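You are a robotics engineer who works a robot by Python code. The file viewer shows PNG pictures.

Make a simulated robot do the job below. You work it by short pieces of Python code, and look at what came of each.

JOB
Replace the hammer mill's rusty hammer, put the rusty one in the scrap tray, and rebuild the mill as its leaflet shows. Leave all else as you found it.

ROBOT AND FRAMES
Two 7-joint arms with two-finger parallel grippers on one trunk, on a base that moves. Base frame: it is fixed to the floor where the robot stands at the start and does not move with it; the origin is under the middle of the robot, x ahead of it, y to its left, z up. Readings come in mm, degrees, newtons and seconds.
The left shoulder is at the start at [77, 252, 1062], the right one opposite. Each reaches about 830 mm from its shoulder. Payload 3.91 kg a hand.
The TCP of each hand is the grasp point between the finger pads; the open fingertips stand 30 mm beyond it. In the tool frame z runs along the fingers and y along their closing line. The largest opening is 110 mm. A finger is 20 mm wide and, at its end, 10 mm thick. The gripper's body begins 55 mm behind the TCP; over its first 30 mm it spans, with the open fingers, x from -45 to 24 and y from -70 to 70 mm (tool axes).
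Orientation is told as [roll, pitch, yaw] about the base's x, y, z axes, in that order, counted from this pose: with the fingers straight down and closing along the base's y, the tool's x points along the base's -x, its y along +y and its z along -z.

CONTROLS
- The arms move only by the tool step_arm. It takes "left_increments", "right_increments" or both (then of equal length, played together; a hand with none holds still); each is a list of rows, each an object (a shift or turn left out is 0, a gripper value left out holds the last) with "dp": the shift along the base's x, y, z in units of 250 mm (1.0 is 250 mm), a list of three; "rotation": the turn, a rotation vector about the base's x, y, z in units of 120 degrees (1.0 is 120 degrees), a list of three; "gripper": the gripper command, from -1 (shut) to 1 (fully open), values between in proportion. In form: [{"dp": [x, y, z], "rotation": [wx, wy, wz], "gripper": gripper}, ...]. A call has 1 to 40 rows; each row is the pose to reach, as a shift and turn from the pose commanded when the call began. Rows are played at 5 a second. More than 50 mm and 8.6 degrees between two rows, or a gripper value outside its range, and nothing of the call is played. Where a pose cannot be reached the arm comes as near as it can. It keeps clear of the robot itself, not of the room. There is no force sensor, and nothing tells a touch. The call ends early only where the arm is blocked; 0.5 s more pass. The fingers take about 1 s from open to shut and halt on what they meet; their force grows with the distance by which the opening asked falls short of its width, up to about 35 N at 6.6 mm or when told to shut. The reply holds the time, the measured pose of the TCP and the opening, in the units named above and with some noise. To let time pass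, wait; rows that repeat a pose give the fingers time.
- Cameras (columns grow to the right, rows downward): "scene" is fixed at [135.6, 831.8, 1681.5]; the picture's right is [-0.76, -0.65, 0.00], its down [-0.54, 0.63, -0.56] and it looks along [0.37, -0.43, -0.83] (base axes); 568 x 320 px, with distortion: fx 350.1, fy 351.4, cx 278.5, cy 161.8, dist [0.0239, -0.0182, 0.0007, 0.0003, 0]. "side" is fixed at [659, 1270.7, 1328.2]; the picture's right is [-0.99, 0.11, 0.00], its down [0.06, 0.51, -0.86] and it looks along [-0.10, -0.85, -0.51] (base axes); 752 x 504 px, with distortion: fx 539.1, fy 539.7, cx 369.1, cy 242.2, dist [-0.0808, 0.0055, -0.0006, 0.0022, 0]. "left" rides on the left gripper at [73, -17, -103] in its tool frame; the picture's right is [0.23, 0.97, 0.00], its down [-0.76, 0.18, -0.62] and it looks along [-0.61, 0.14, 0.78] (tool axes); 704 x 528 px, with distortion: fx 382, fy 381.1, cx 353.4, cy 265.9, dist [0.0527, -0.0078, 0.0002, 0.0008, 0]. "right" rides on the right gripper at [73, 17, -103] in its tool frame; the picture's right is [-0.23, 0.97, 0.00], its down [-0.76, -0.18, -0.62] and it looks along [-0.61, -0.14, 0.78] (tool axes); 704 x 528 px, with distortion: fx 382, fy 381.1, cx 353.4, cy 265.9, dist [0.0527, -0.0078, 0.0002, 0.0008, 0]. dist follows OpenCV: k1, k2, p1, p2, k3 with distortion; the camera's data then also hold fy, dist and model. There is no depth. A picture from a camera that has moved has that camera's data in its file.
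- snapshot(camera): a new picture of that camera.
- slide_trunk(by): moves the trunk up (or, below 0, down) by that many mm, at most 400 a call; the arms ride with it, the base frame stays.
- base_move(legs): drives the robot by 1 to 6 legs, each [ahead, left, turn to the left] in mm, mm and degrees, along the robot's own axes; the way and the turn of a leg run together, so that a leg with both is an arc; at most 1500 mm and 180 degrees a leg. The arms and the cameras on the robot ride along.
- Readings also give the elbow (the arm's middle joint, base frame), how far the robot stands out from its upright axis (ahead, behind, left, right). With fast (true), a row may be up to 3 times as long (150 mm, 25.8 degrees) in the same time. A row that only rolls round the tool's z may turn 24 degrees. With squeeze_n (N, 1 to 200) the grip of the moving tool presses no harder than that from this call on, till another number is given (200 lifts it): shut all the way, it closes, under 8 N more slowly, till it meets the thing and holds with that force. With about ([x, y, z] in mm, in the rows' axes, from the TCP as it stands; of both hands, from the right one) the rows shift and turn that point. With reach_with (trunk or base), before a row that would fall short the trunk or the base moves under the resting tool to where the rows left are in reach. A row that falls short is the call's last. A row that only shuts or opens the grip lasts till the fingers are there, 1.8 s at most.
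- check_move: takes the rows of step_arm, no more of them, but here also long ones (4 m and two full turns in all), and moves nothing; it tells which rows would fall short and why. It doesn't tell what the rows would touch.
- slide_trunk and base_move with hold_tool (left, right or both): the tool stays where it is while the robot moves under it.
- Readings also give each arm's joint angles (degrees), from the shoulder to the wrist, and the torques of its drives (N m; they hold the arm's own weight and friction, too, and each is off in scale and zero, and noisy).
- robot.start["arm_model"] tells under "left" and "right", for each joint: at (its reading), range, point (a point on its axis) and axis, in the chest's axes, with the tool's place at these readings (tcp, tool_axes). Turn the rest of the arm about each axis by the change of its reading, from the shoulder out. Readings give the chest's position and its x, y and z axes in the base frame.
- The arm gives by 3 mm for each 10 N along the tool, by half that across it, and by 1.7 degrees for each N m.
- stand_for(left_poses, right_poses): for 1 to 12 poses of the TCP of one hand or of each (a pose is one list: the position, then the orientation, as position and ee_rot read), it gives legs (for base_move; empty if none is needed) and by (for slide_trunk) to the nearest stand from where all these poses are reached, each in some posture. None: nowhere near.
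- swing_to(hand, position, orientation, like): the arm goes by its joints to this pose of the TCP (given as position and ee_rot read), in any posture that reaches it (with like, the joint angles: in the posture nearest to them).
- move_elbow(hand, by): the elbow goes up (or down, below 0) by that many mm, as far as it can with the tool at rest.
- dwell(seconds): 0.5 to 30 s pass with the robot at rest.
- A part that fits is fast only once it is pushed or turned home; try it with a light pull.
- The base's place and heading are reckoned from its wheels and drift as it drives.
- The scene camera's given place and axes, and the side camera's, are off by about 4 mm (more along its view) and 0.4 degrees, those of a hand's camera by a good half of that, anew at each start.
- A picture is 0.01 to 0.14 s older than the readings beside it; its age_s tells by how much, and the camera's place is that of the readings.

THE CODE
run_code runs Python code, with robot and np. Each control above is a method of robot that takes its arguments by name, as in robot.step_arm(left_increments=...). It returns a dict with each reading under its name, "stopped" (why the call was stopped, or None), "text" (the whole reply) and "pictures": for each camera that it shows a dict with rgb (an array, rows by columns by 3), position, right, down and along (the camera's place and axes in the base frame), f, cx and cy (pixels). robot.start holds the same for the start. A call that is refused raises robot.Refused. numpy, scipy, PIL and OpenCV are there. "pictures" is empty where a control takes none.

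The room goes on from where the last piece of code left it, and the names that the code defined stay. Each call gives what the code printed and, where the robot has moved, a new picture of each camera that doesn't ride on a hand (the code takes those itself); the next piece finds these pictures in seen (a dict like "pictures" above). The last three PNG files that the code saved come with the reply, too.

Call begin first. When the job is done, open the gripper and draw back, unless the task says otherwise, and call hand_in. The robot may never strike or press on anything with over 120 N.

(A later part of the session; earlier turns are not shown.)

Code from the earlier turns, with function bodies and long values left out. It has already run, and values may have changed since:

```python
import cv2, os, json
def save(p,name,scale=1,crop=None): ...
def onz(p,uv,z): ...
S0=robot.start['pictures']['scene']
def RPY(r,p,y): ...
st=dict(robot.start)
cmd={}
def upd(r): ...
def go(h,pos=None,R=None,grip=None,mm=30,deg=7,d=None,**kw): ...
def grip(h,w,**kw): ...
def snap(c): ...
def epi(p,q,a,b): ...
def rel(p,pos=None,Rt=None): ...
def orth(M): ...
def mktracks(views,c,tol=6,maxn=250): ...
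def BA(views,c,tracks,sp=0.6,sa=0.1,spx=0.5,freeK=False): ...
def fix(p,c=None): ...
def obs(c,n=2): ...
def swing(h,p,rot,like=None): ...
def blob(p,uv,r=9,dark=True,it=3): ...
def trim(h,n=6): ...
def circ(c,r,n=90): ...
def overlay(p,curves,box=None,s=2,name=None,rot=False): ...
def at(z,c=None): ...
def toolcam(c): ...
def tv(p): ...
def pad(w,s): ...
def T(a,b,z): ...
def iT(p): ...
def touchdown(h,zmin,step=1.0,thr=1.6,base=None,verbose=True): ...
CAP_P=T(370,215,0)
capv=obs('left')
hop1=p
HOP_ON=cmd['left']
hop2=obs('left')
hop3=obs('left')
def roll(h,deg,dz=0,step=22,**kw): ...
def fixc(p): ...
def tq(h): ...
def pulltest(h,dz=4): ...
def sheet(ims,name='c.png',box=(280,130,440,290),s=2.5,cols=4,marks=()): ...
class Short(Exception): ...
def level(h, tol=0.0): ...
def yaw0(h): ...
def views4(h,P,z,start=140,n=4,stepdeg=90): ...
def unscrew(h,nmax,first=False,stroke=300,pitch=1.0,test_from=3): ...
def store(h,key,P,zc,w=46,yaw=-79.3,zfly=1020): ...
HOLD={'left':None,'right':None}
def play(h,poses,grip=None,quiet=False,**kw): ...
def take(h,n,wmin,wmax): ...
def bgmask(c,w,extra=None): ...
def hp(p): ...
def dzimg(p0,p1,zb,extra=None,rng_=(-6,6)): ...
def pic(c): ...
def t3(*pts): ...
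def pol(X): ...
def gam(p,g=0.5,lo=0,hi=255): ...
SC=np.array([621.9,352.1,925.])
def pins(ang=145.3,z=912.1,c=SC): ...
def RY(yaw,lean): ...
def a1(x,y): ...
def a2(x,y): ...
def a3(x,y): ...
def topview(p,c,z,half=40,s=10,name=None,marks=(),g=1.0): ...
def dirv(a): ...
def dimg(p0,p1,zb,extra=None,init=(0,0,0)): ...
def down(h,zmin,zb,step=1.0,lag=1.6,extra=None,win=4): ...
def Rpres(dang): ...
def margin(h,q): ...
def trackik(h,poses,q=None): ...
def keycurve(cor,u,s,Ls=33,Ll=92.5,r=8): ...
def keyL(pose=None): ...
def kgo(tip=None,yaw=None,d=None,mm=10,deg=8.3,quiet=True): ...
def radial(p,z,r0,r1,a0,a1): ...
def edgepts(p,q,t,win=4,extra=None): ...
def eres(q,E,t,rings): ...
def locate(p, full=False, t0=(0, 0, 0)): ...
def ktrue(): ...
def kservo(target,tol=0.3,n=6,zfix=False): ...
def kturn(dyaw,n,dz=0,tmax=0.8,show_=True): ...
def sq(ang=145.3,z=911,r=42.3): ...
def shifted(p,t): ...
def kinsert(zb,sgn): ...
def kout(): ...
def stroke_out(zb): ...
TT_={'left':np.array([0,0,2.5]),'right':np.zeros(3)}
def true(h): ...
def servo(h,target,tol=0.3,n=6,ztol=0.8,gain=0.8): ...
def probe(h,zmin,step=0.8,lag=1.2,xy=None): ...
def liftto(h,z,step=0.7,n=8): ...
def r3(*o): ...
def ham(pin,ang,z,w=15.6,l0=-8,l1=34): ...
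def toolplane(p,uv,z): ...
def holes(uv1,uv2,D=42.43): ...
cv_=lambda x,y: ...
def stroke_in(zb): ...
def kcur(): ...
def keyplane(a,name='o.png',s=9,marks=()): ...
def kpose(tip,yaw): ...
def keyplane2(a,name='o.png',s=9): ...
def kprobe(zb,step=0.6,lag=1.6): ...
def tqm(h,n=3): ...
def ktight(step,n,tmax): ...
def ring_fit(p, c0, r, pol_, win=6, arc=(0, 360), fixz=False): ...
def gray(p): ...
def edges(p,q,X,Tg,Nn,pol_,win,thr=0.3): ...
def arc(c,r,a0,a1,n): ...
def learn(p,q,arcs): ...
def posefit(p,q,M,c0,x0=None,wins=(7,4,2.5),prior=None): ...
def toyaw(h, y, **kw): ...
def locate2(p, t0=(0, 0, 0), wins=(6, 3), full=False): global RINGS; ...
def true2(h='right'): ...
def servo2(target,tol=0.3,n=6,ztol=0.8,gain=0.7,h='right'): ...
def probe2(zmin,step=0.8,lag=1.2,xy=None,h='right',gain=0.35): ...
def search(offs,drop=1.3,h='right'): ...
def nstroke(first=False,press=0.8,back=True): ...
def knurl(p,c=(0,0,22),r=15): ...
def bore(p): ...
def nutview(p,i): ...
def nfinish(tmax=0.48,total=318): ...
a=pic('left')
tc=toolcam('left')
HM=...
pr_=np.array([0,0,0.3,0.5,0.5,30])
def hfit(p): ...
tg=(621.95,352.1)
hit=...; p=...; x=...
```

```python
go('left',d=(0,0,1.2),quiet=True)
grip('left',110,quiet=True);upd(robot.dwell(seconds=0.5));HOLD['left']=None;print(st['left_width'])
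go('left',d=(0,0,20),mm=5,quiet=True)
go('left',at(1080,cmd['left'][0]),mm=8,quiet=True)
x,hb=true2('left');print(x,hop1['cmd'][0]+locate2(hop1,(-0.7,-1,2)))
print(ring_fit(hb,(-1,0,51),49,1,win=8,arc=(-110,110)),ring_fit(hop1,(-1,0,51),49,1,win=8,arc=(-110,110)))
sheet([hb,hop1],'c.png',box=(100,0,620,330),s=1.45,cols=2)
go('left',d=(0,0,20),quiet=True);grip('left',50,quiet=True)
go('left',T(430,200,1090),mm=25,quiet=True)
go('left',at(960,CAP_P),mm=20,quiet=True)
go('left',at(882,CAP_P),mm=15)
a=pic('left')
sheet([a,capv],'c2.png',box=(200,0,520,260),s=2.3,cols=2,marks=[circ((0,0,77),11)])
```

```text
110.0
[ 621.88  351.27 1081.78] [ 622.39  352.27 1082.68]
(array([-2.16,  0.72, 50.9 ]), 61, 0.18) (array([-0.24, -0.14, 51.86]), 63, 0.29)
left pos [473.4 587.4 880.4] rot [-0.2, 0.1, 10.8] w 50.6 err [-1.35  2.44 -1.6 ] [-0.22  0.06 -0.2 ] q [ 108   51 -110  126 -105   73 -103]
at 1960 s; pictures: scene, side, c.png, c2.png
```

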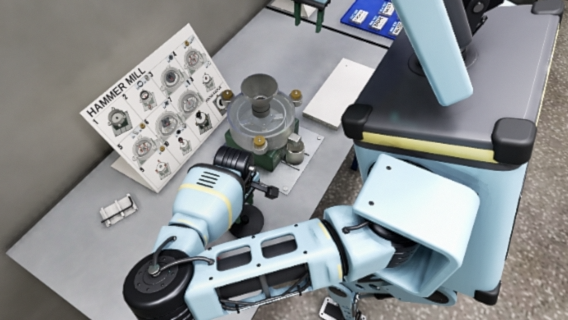

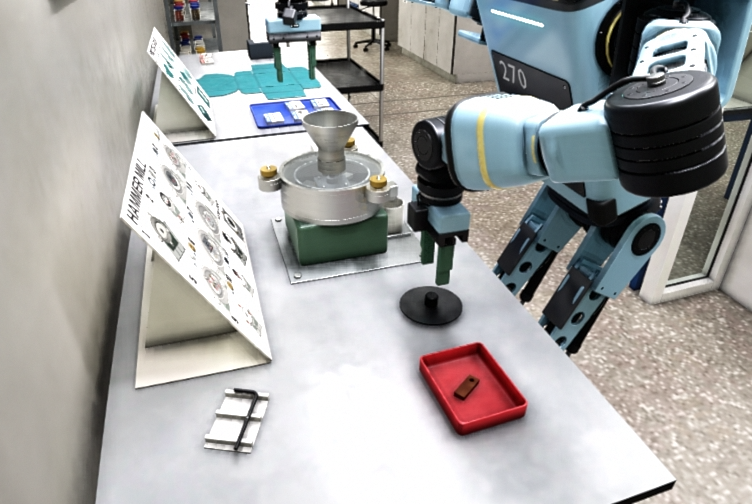

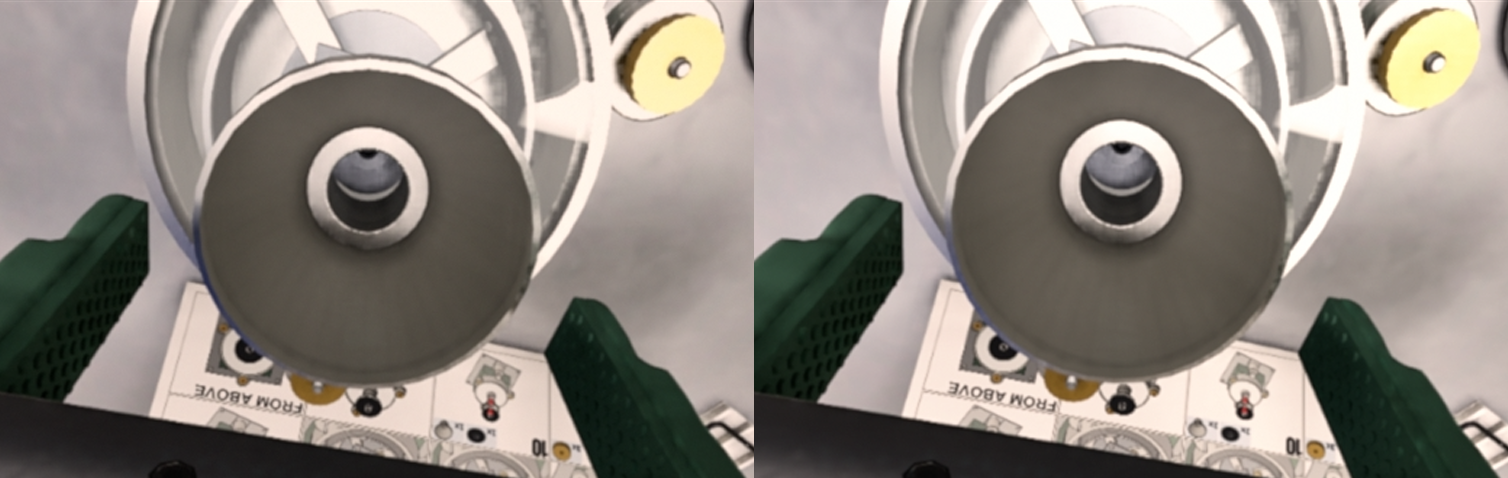

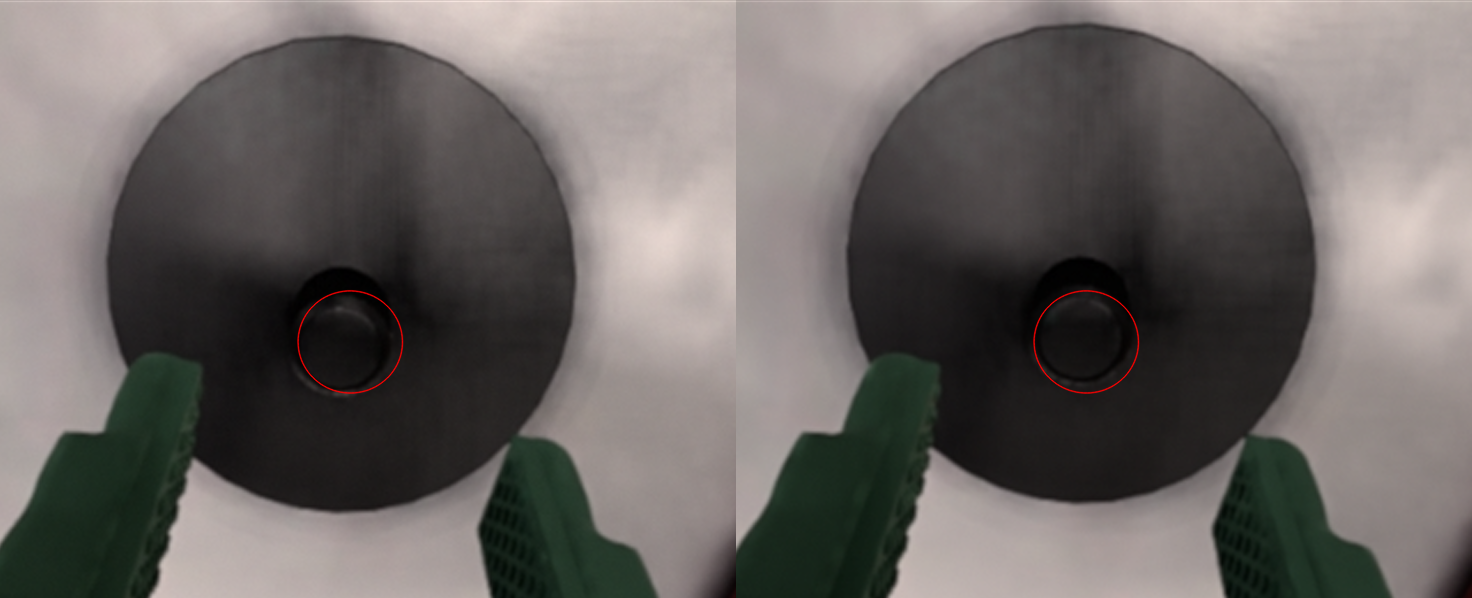

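```python
f=ring_fit(a,(-1,-1.5,95),53,1,win=10);print(f,ring_fit(capv,(1,-1,95),53,1,win=10))
go('left',d=cmd['left'][1]@np.array([f[0][0],f[0][1],35]),mm=10,quiet=True)
f=ring_fit(pic('left'),(0,0,f[0][2]-35),53,1,win=8,arc=(-60,60));print(f)
go('left',at(823,cmd['left'][0]),mm=5)
a=pic('left')
sheet([a],'c.png',box=(150,0,560,330),s=2.2,cols=2,marks=[circ((0,0,17),11),circ((0,0,f[0][2]-24),53)])
```

```text
(array([-2.14, -1.64, 98.01]), 112, 0.25) (array([-0.24, -1.17, 99.78]), 112, 0.23)
(array([ 0.72,  1.21, 60.92]), 40, 0.23)
left pos [478.  585.  821.5] rot [-0.2, 0.0, 10.8] w 50.6 err [ 0.84  1.24 -1.5 ] [-0.2  -0.04 -0.2 ] q [ 102   48 -114  120 -112   67 -102]
at 1962 s; pictures: scene, side, c.png
```

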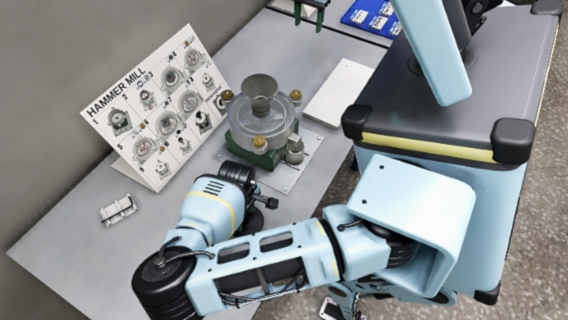

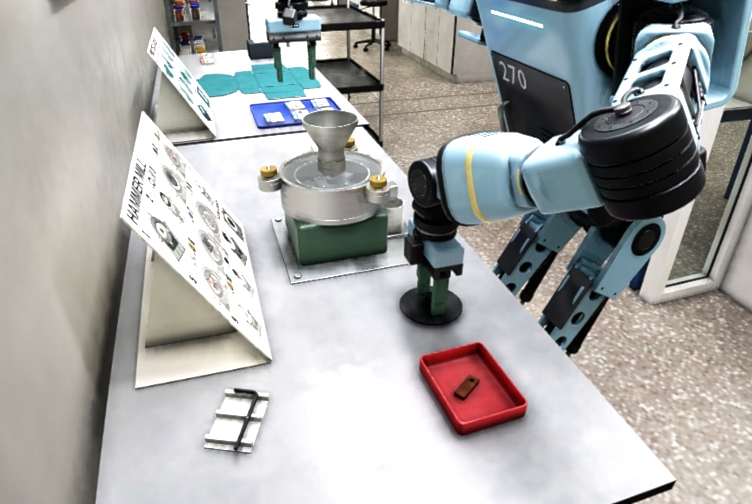

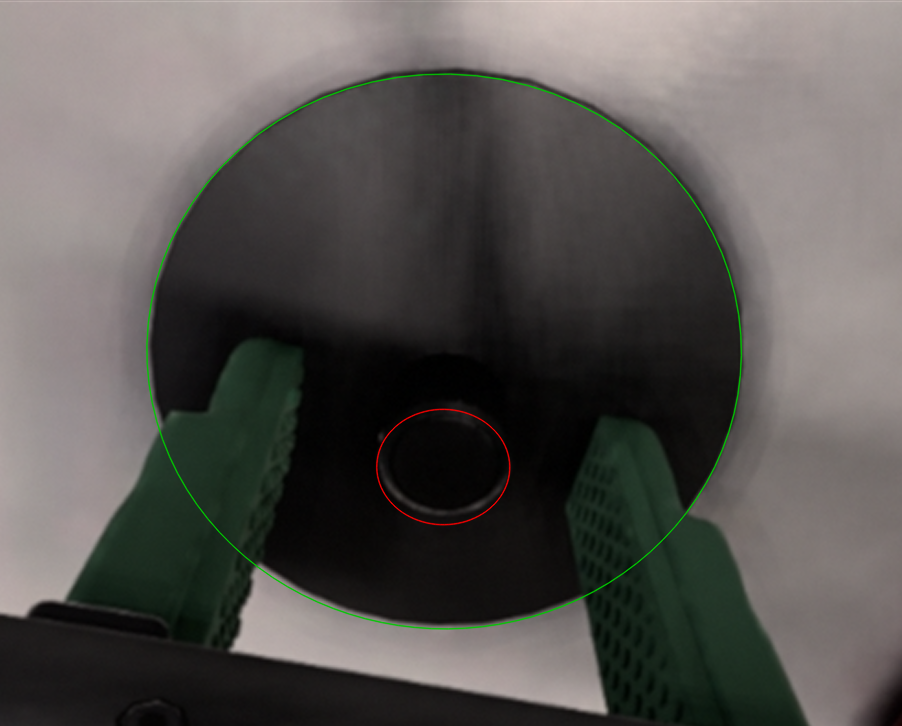

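```python
go('left',d=cmd['left'][1]@np.array([0.2,0.1,2.0]),quiet=True)
take('left',20,18,23)
def capfit(p,z=36): return ring_fit(p,(0,0,z),53,1,win=6,arc=(-85,85))
print(capfit(pic('left')))
go('left',d=(0,0,12),mm=3,quiet=True)
go('left',T(400,215,960),mm=15,quiet=True);print(capfit(pic('left')))
go('left',T(430,170,1110),mm=15,quiet=True)
CT=np.array([623.6,352.35])
go('left',at(1110,CT),mm=15)
a=pic('left');print(capfit(a))
TT_['left']=np.array([-0.5,-1,1.5]);x,a=true2('left');print(x,locate2(a,TT_['left'],full=True))
q=shifted(a,a['t'])
overlay(q,[circ(at(939.1,SC),98.2),circ(at(1030.9,CT),51.5),circ(at(928.8,SC),71.7)],box=(100,0,620,330),s=2,name='o.png')
```

```text
grip 20.9
(array([ 0.33,  0.28, 35.82]), 57, 0.31)
(array([ 0.15,  0.26, 35.93]), 57, 0.39)
left pos [ 623.7  354.1 1107.8] rot [-0.2, 0.0, 10.7] w 20.9 err [ 0.1   1.75 -2.2 ] [-0.2  -0.04 -0.3 ] q [ 128    5  -94   81  -73   90 -105]
(array([ 0.14,  0.35, 36.34]), 55, 0.32)
    [(0, 40, 0.18), (1, 24, -0.03), (2, 33, 0.18), (4, 32, -0.57), (5, 36, 0.06)]
[ 623.07  352.45 1111.22] [-0.59  0.07  1.17]
at 1975 s; pictures: scene, side, o.png
```

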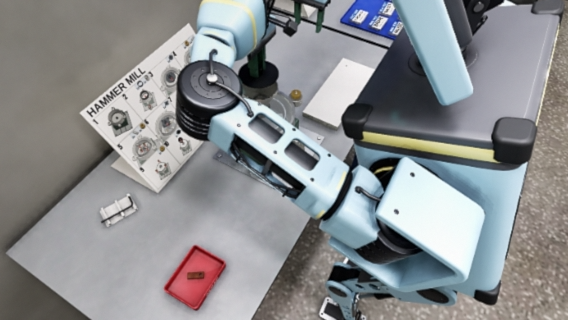

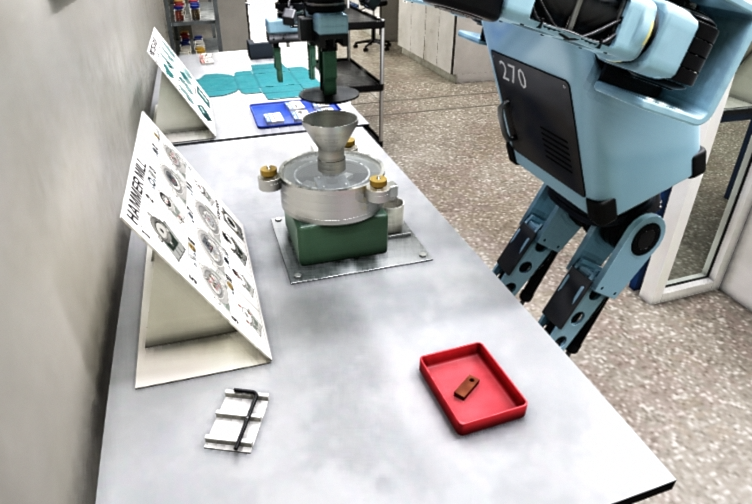

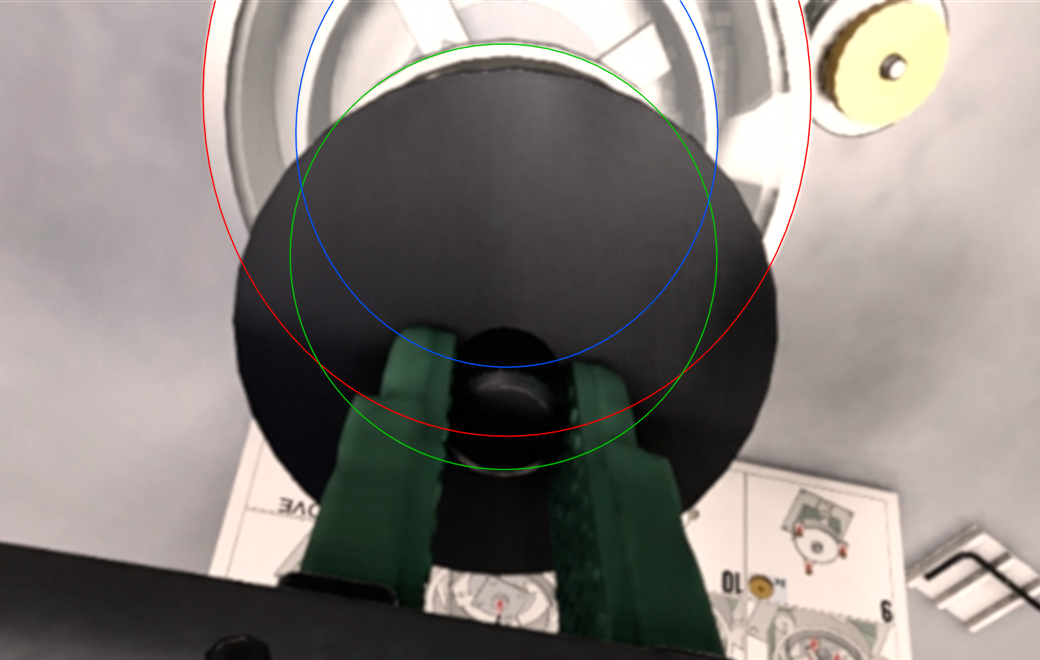

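```python
tg=(623.7,352.1)
go('left',d=(0.5,-0.3,-26),mm=6,quiet=True)
x,p=servo2(at(1083,tg),h='left',n=4,tol=0.4)
x,p,hit=probe2(1064,step=0.8,lag=1.3,xy=tg,h='left',gain=0.2)
print(x,hit,capfit(p))
sheet([p],'c.png',box=(100,0,620,330),s=2,cols=2)
```

```text
servo 2 [ 623.69  352.01 1083.41] cmd [ 624.46  351.9  1081.79]
probe hit 1081.0:1082.16(-0.0,-0.1) 1080.2:1081.62(0.6,0.2) 1079.4:1080.99(0.5,0.2) 1078.6:1080.20(0.2,-0.0) 1077.8:1078.81(0.3,-0.0) 1077.0:1078.38(0.4,-0.1) 1076.2:1077.78(0.4,-0.1) 1075.4:1076.81(0.1,-0.3) 1074.6:1076.13(-0.3,-0.8) 1073.8:1074.94(-0.3,-0.1) 1073.0:1073.12(-0.4,0.8) 1072.2:1072.78(-0.1,0.6) 1071.4:1072.34(-0.3,0.7) 1070.6:1071.85(-0.1,0.6) 1069.8:1071.20(0.4,0.3) 1069.0:1070.49(-0.2,-0.9) 1068.2:1070.40(-0.2,-0.8) 1067.4:1069.98(-0.0,-0.7) 1066.6:1069.90(-0.0,-0.6)
[ 623.69  351.47 1069.9 ] True (array([ 0.14,  0.27, 36.08]), 57, 0.27)
at 1985 s; pictures: scene, side, c.png
```

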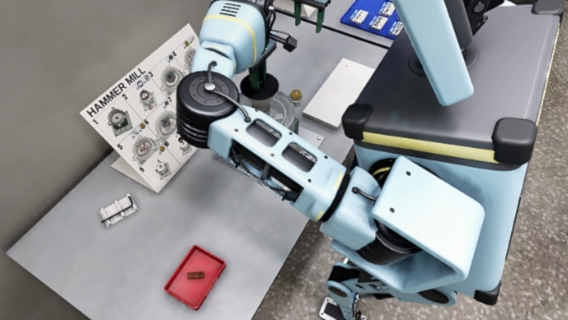

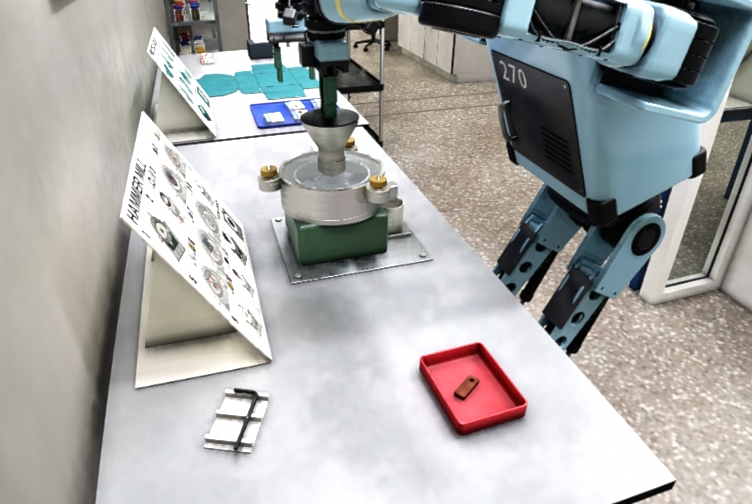

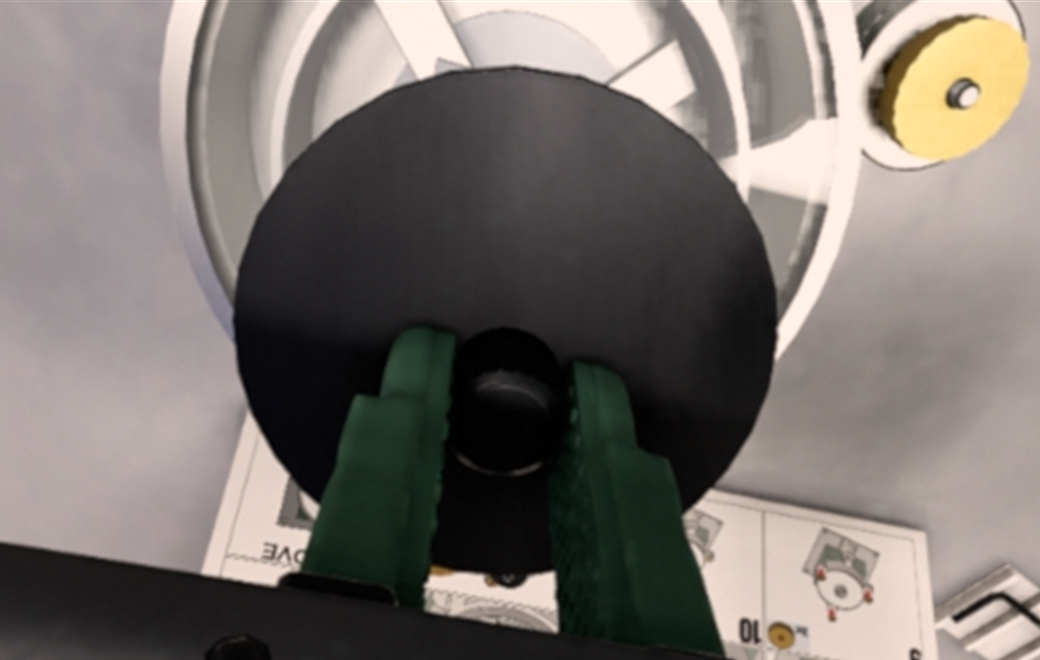

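```python
go('left',d=(0,0,1.6),quiet=True)
grip('left',50,quiet=True);upd(robot.dwell(seconds=0.7));HOLD['left']=None;print(st['left_width'])
go('left',d=(0,0,25),mm=6,quiet=True)
go('left',d=(0,0,25),mm=12,quiet=True)
grip('left',100,quiet=True,squeeze_n=200)
x,a=true2('left');f=ring_fit(a,(0,0,x[2]-1033.8),53,1,win=6,arc=(-85,85));print(x,f,x+cmd['left'][1]@f[0])
cap_back=a;save(a,'l.png')
go('left',T(470,150,1125),mm=25,quiet=True)
go('left',T(430,400,1100),RPY(0,0,30),mm=25)
s1=snap('side');s0=robot.start['pictures']['side'];print(type(S0))
def cr(p,b,s): return cv2.resize(p['rgb'][b[1]:b[3],b[0]:b[2]],None,fx=s,fy=s,interpolation=cv2.INTER_CUBIC)
save(np.hstack([cr(s0,(235,85,445,295),3.6),cr(s1,(235,85,445,295),3.6)]),'c.png')
```

```text
49.7
[ 624.    351.7  1119.76] (array([ 0.48,  0.2 , 87.49]), 56, 0.24) [ 623.49  351.81 1032.27]
left pos [ 498.4  779.2 1097.4] rot [-0.4, 0.3, 29.8] w 99.9 err [-0.96  1.32 -2.6 ] [-0.5   0.06 -0.2 ] q [ 124   72  -92  108  -82  100 -124]
<class 'dict'>
at 1995 s; pictures: scene, side, l.png, c.png
```

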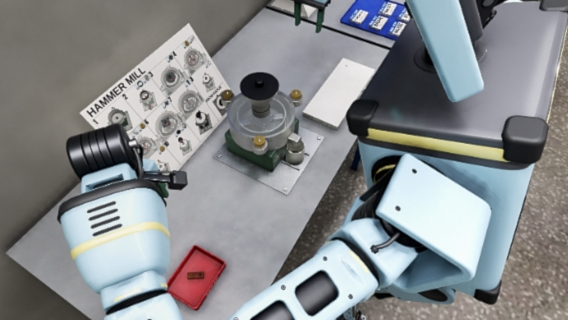

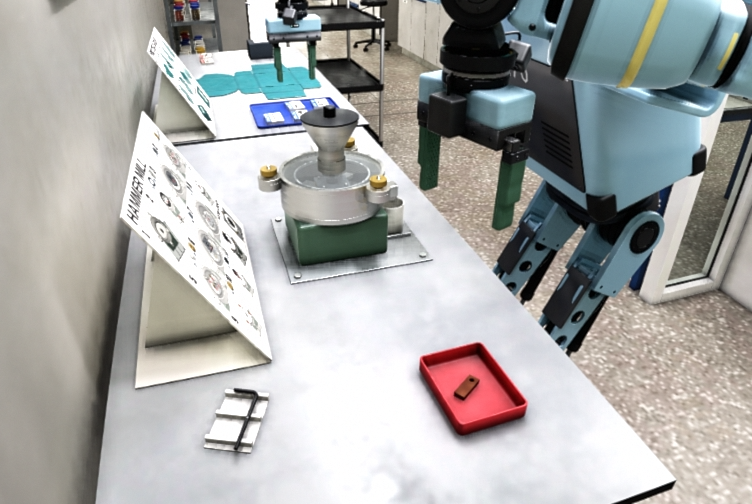

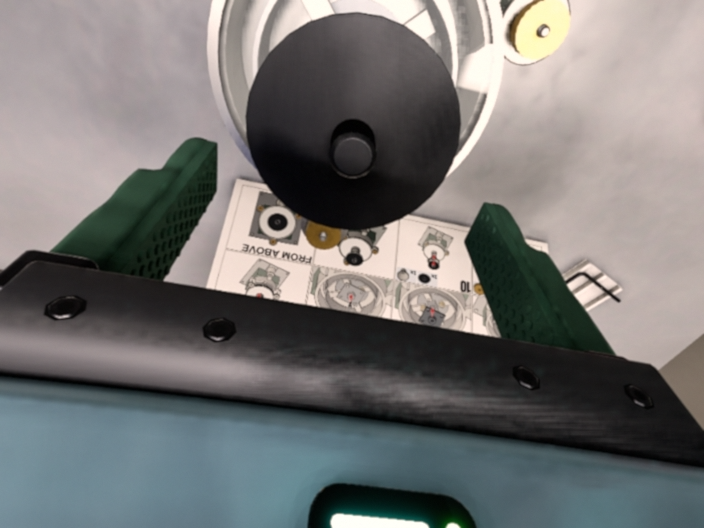

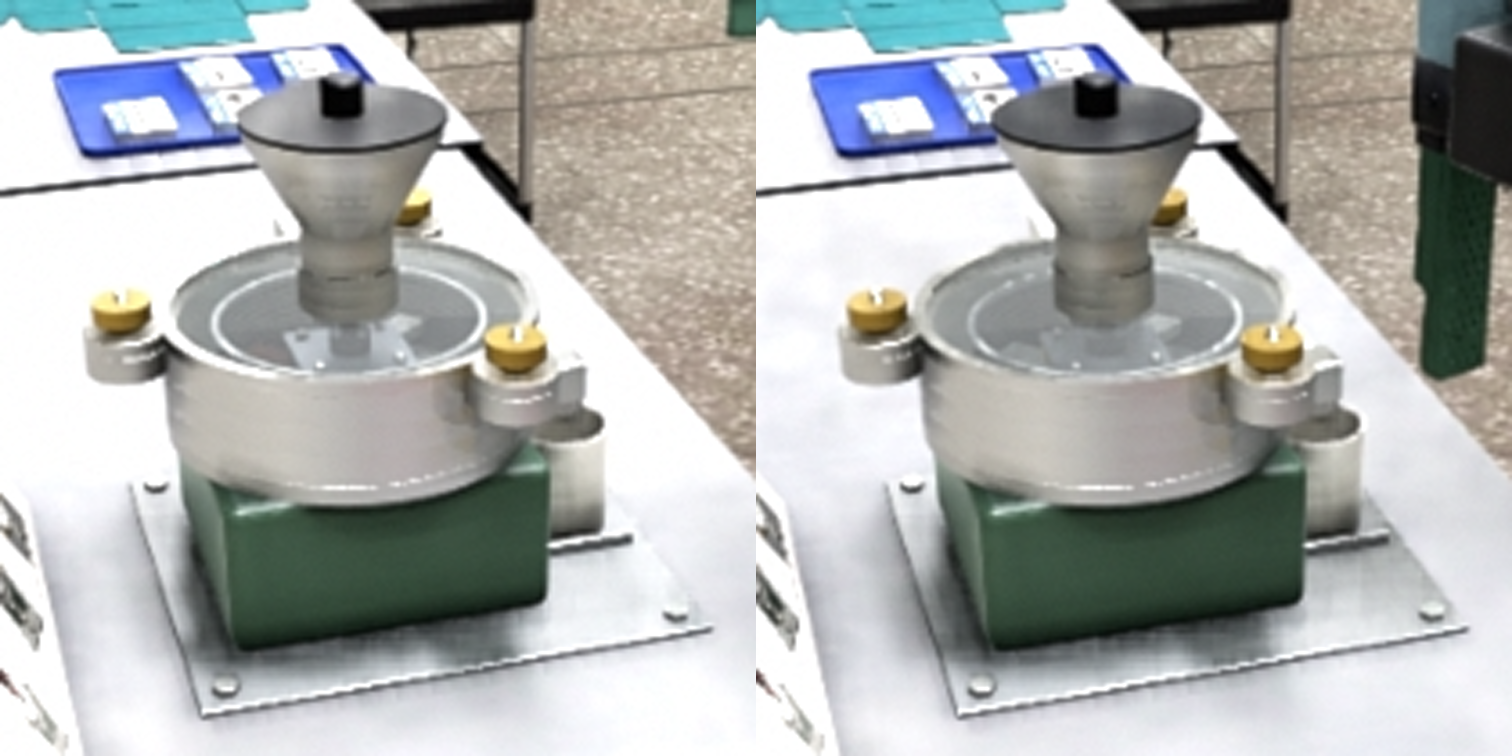

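```python
grip('right',100,quiet=True,squeeze_n=200)
go('right',T(400,-400,1100),mm=25)
go('left',T(360,480,1100),RPY(0,0,40),mm=25)
s1=snap('side');c1=snap('scene');c0=robot.start['pictures']['scene']
save(np.hstack([cr(s0,(90,90,600,490),1.5),cr(s1,(90,90,600,490),1.5)]),'c.png')
save(np.hstack([cr(c0,(0,0,400,320),1.9),cr(c1,(0,0,400,320),1.9)]),'c2.png')
print(st['left_width'],st['right_width'])
```

```text
right pos [ 620.4  -16.1 1099.5] rot [-0.1, 0.2, -79.4] w 100.1 err [ 1.99 -2.32 -0.5 ] [ 0.18  0.14 -0.1 ] q [124  77 -90 115 -81 101 -51]
left pos [ 415.6  844.3 1097.4] rot [-0.1, 0.0, 40.1] w 99.9 err [-0.12  0.81 -2.6 ] [-0.08 -0.06  0.1 ] q [ 124   89  -89  114  -83  104 -125]
99.9 100.1
at 1999 s; pictures: scene, side, c.png, c2.png
```

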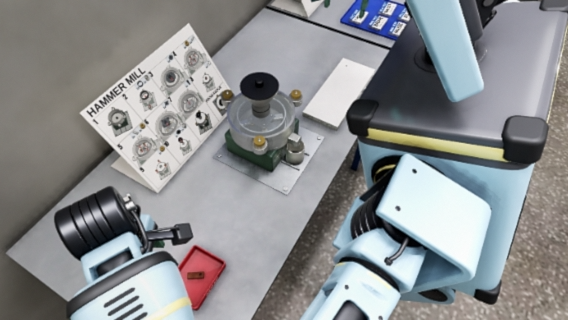

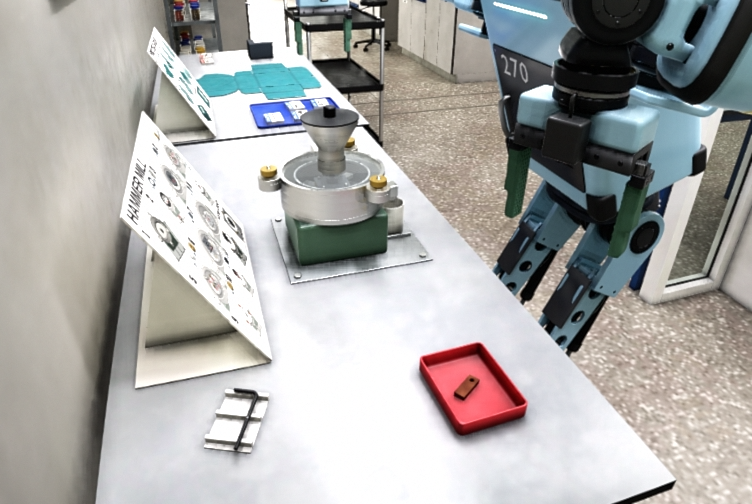

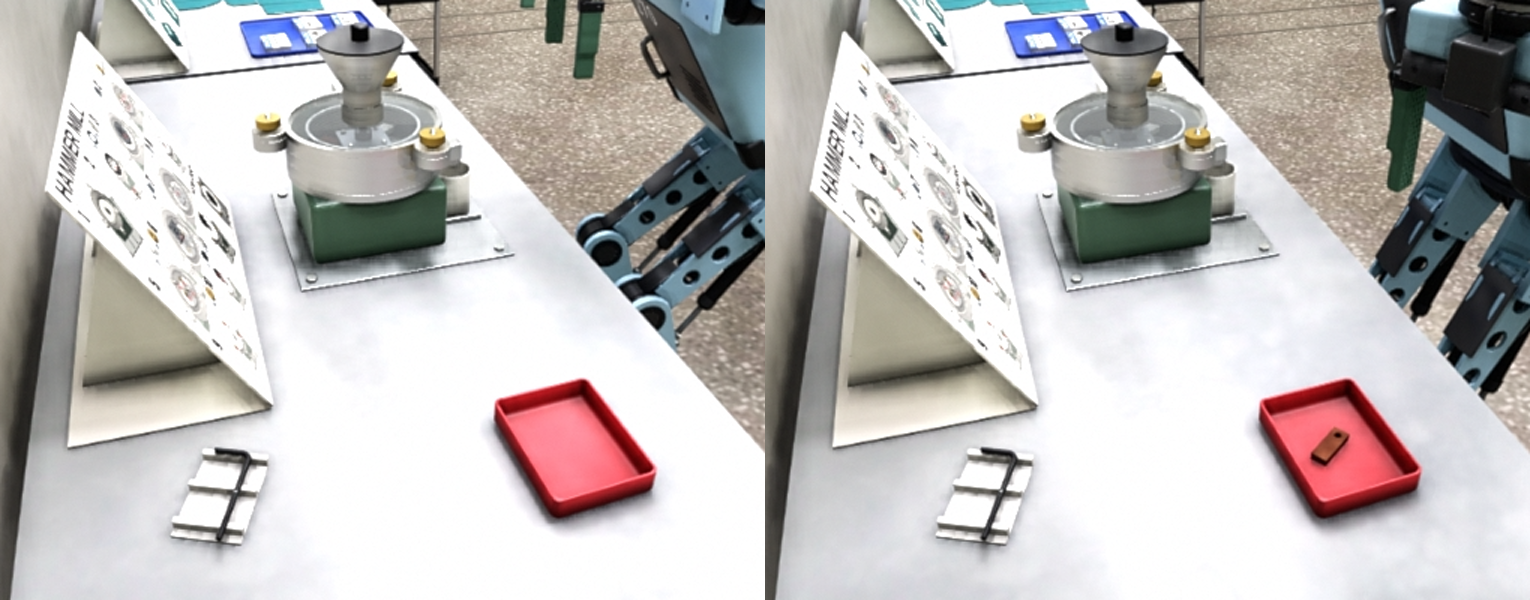

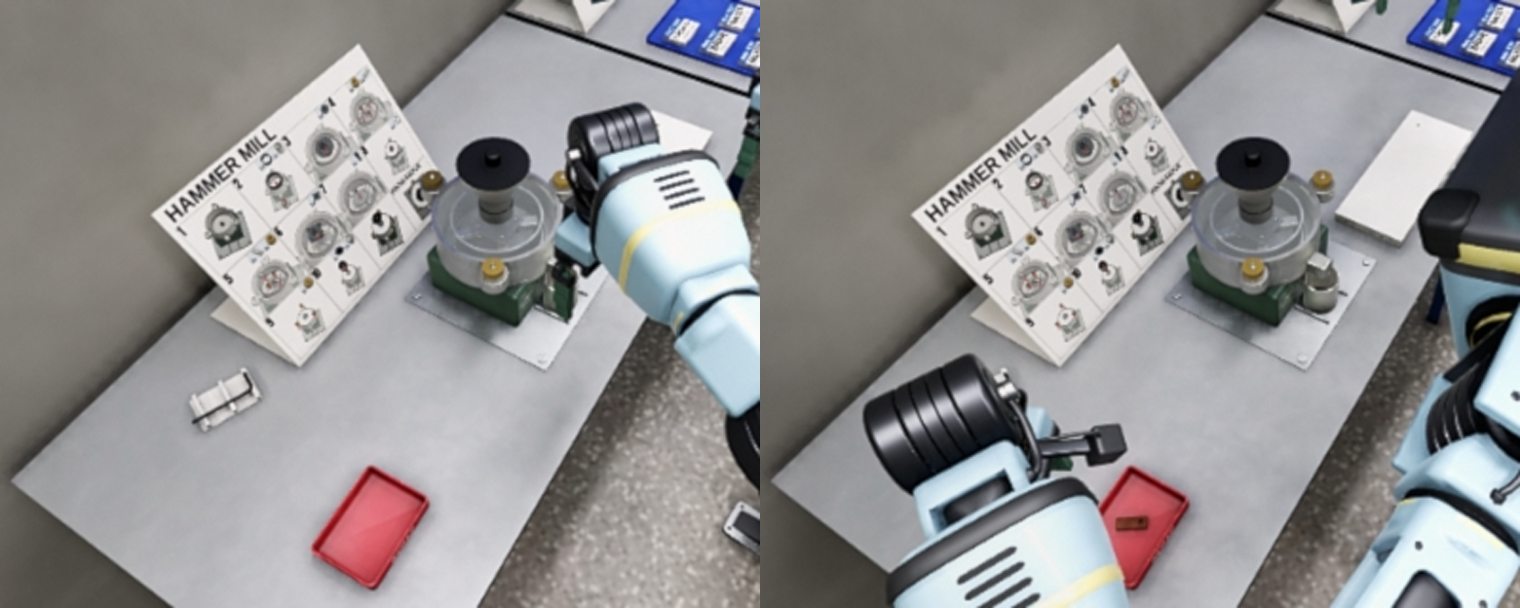

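Request:
hand_in()

```text
Handed in.
```

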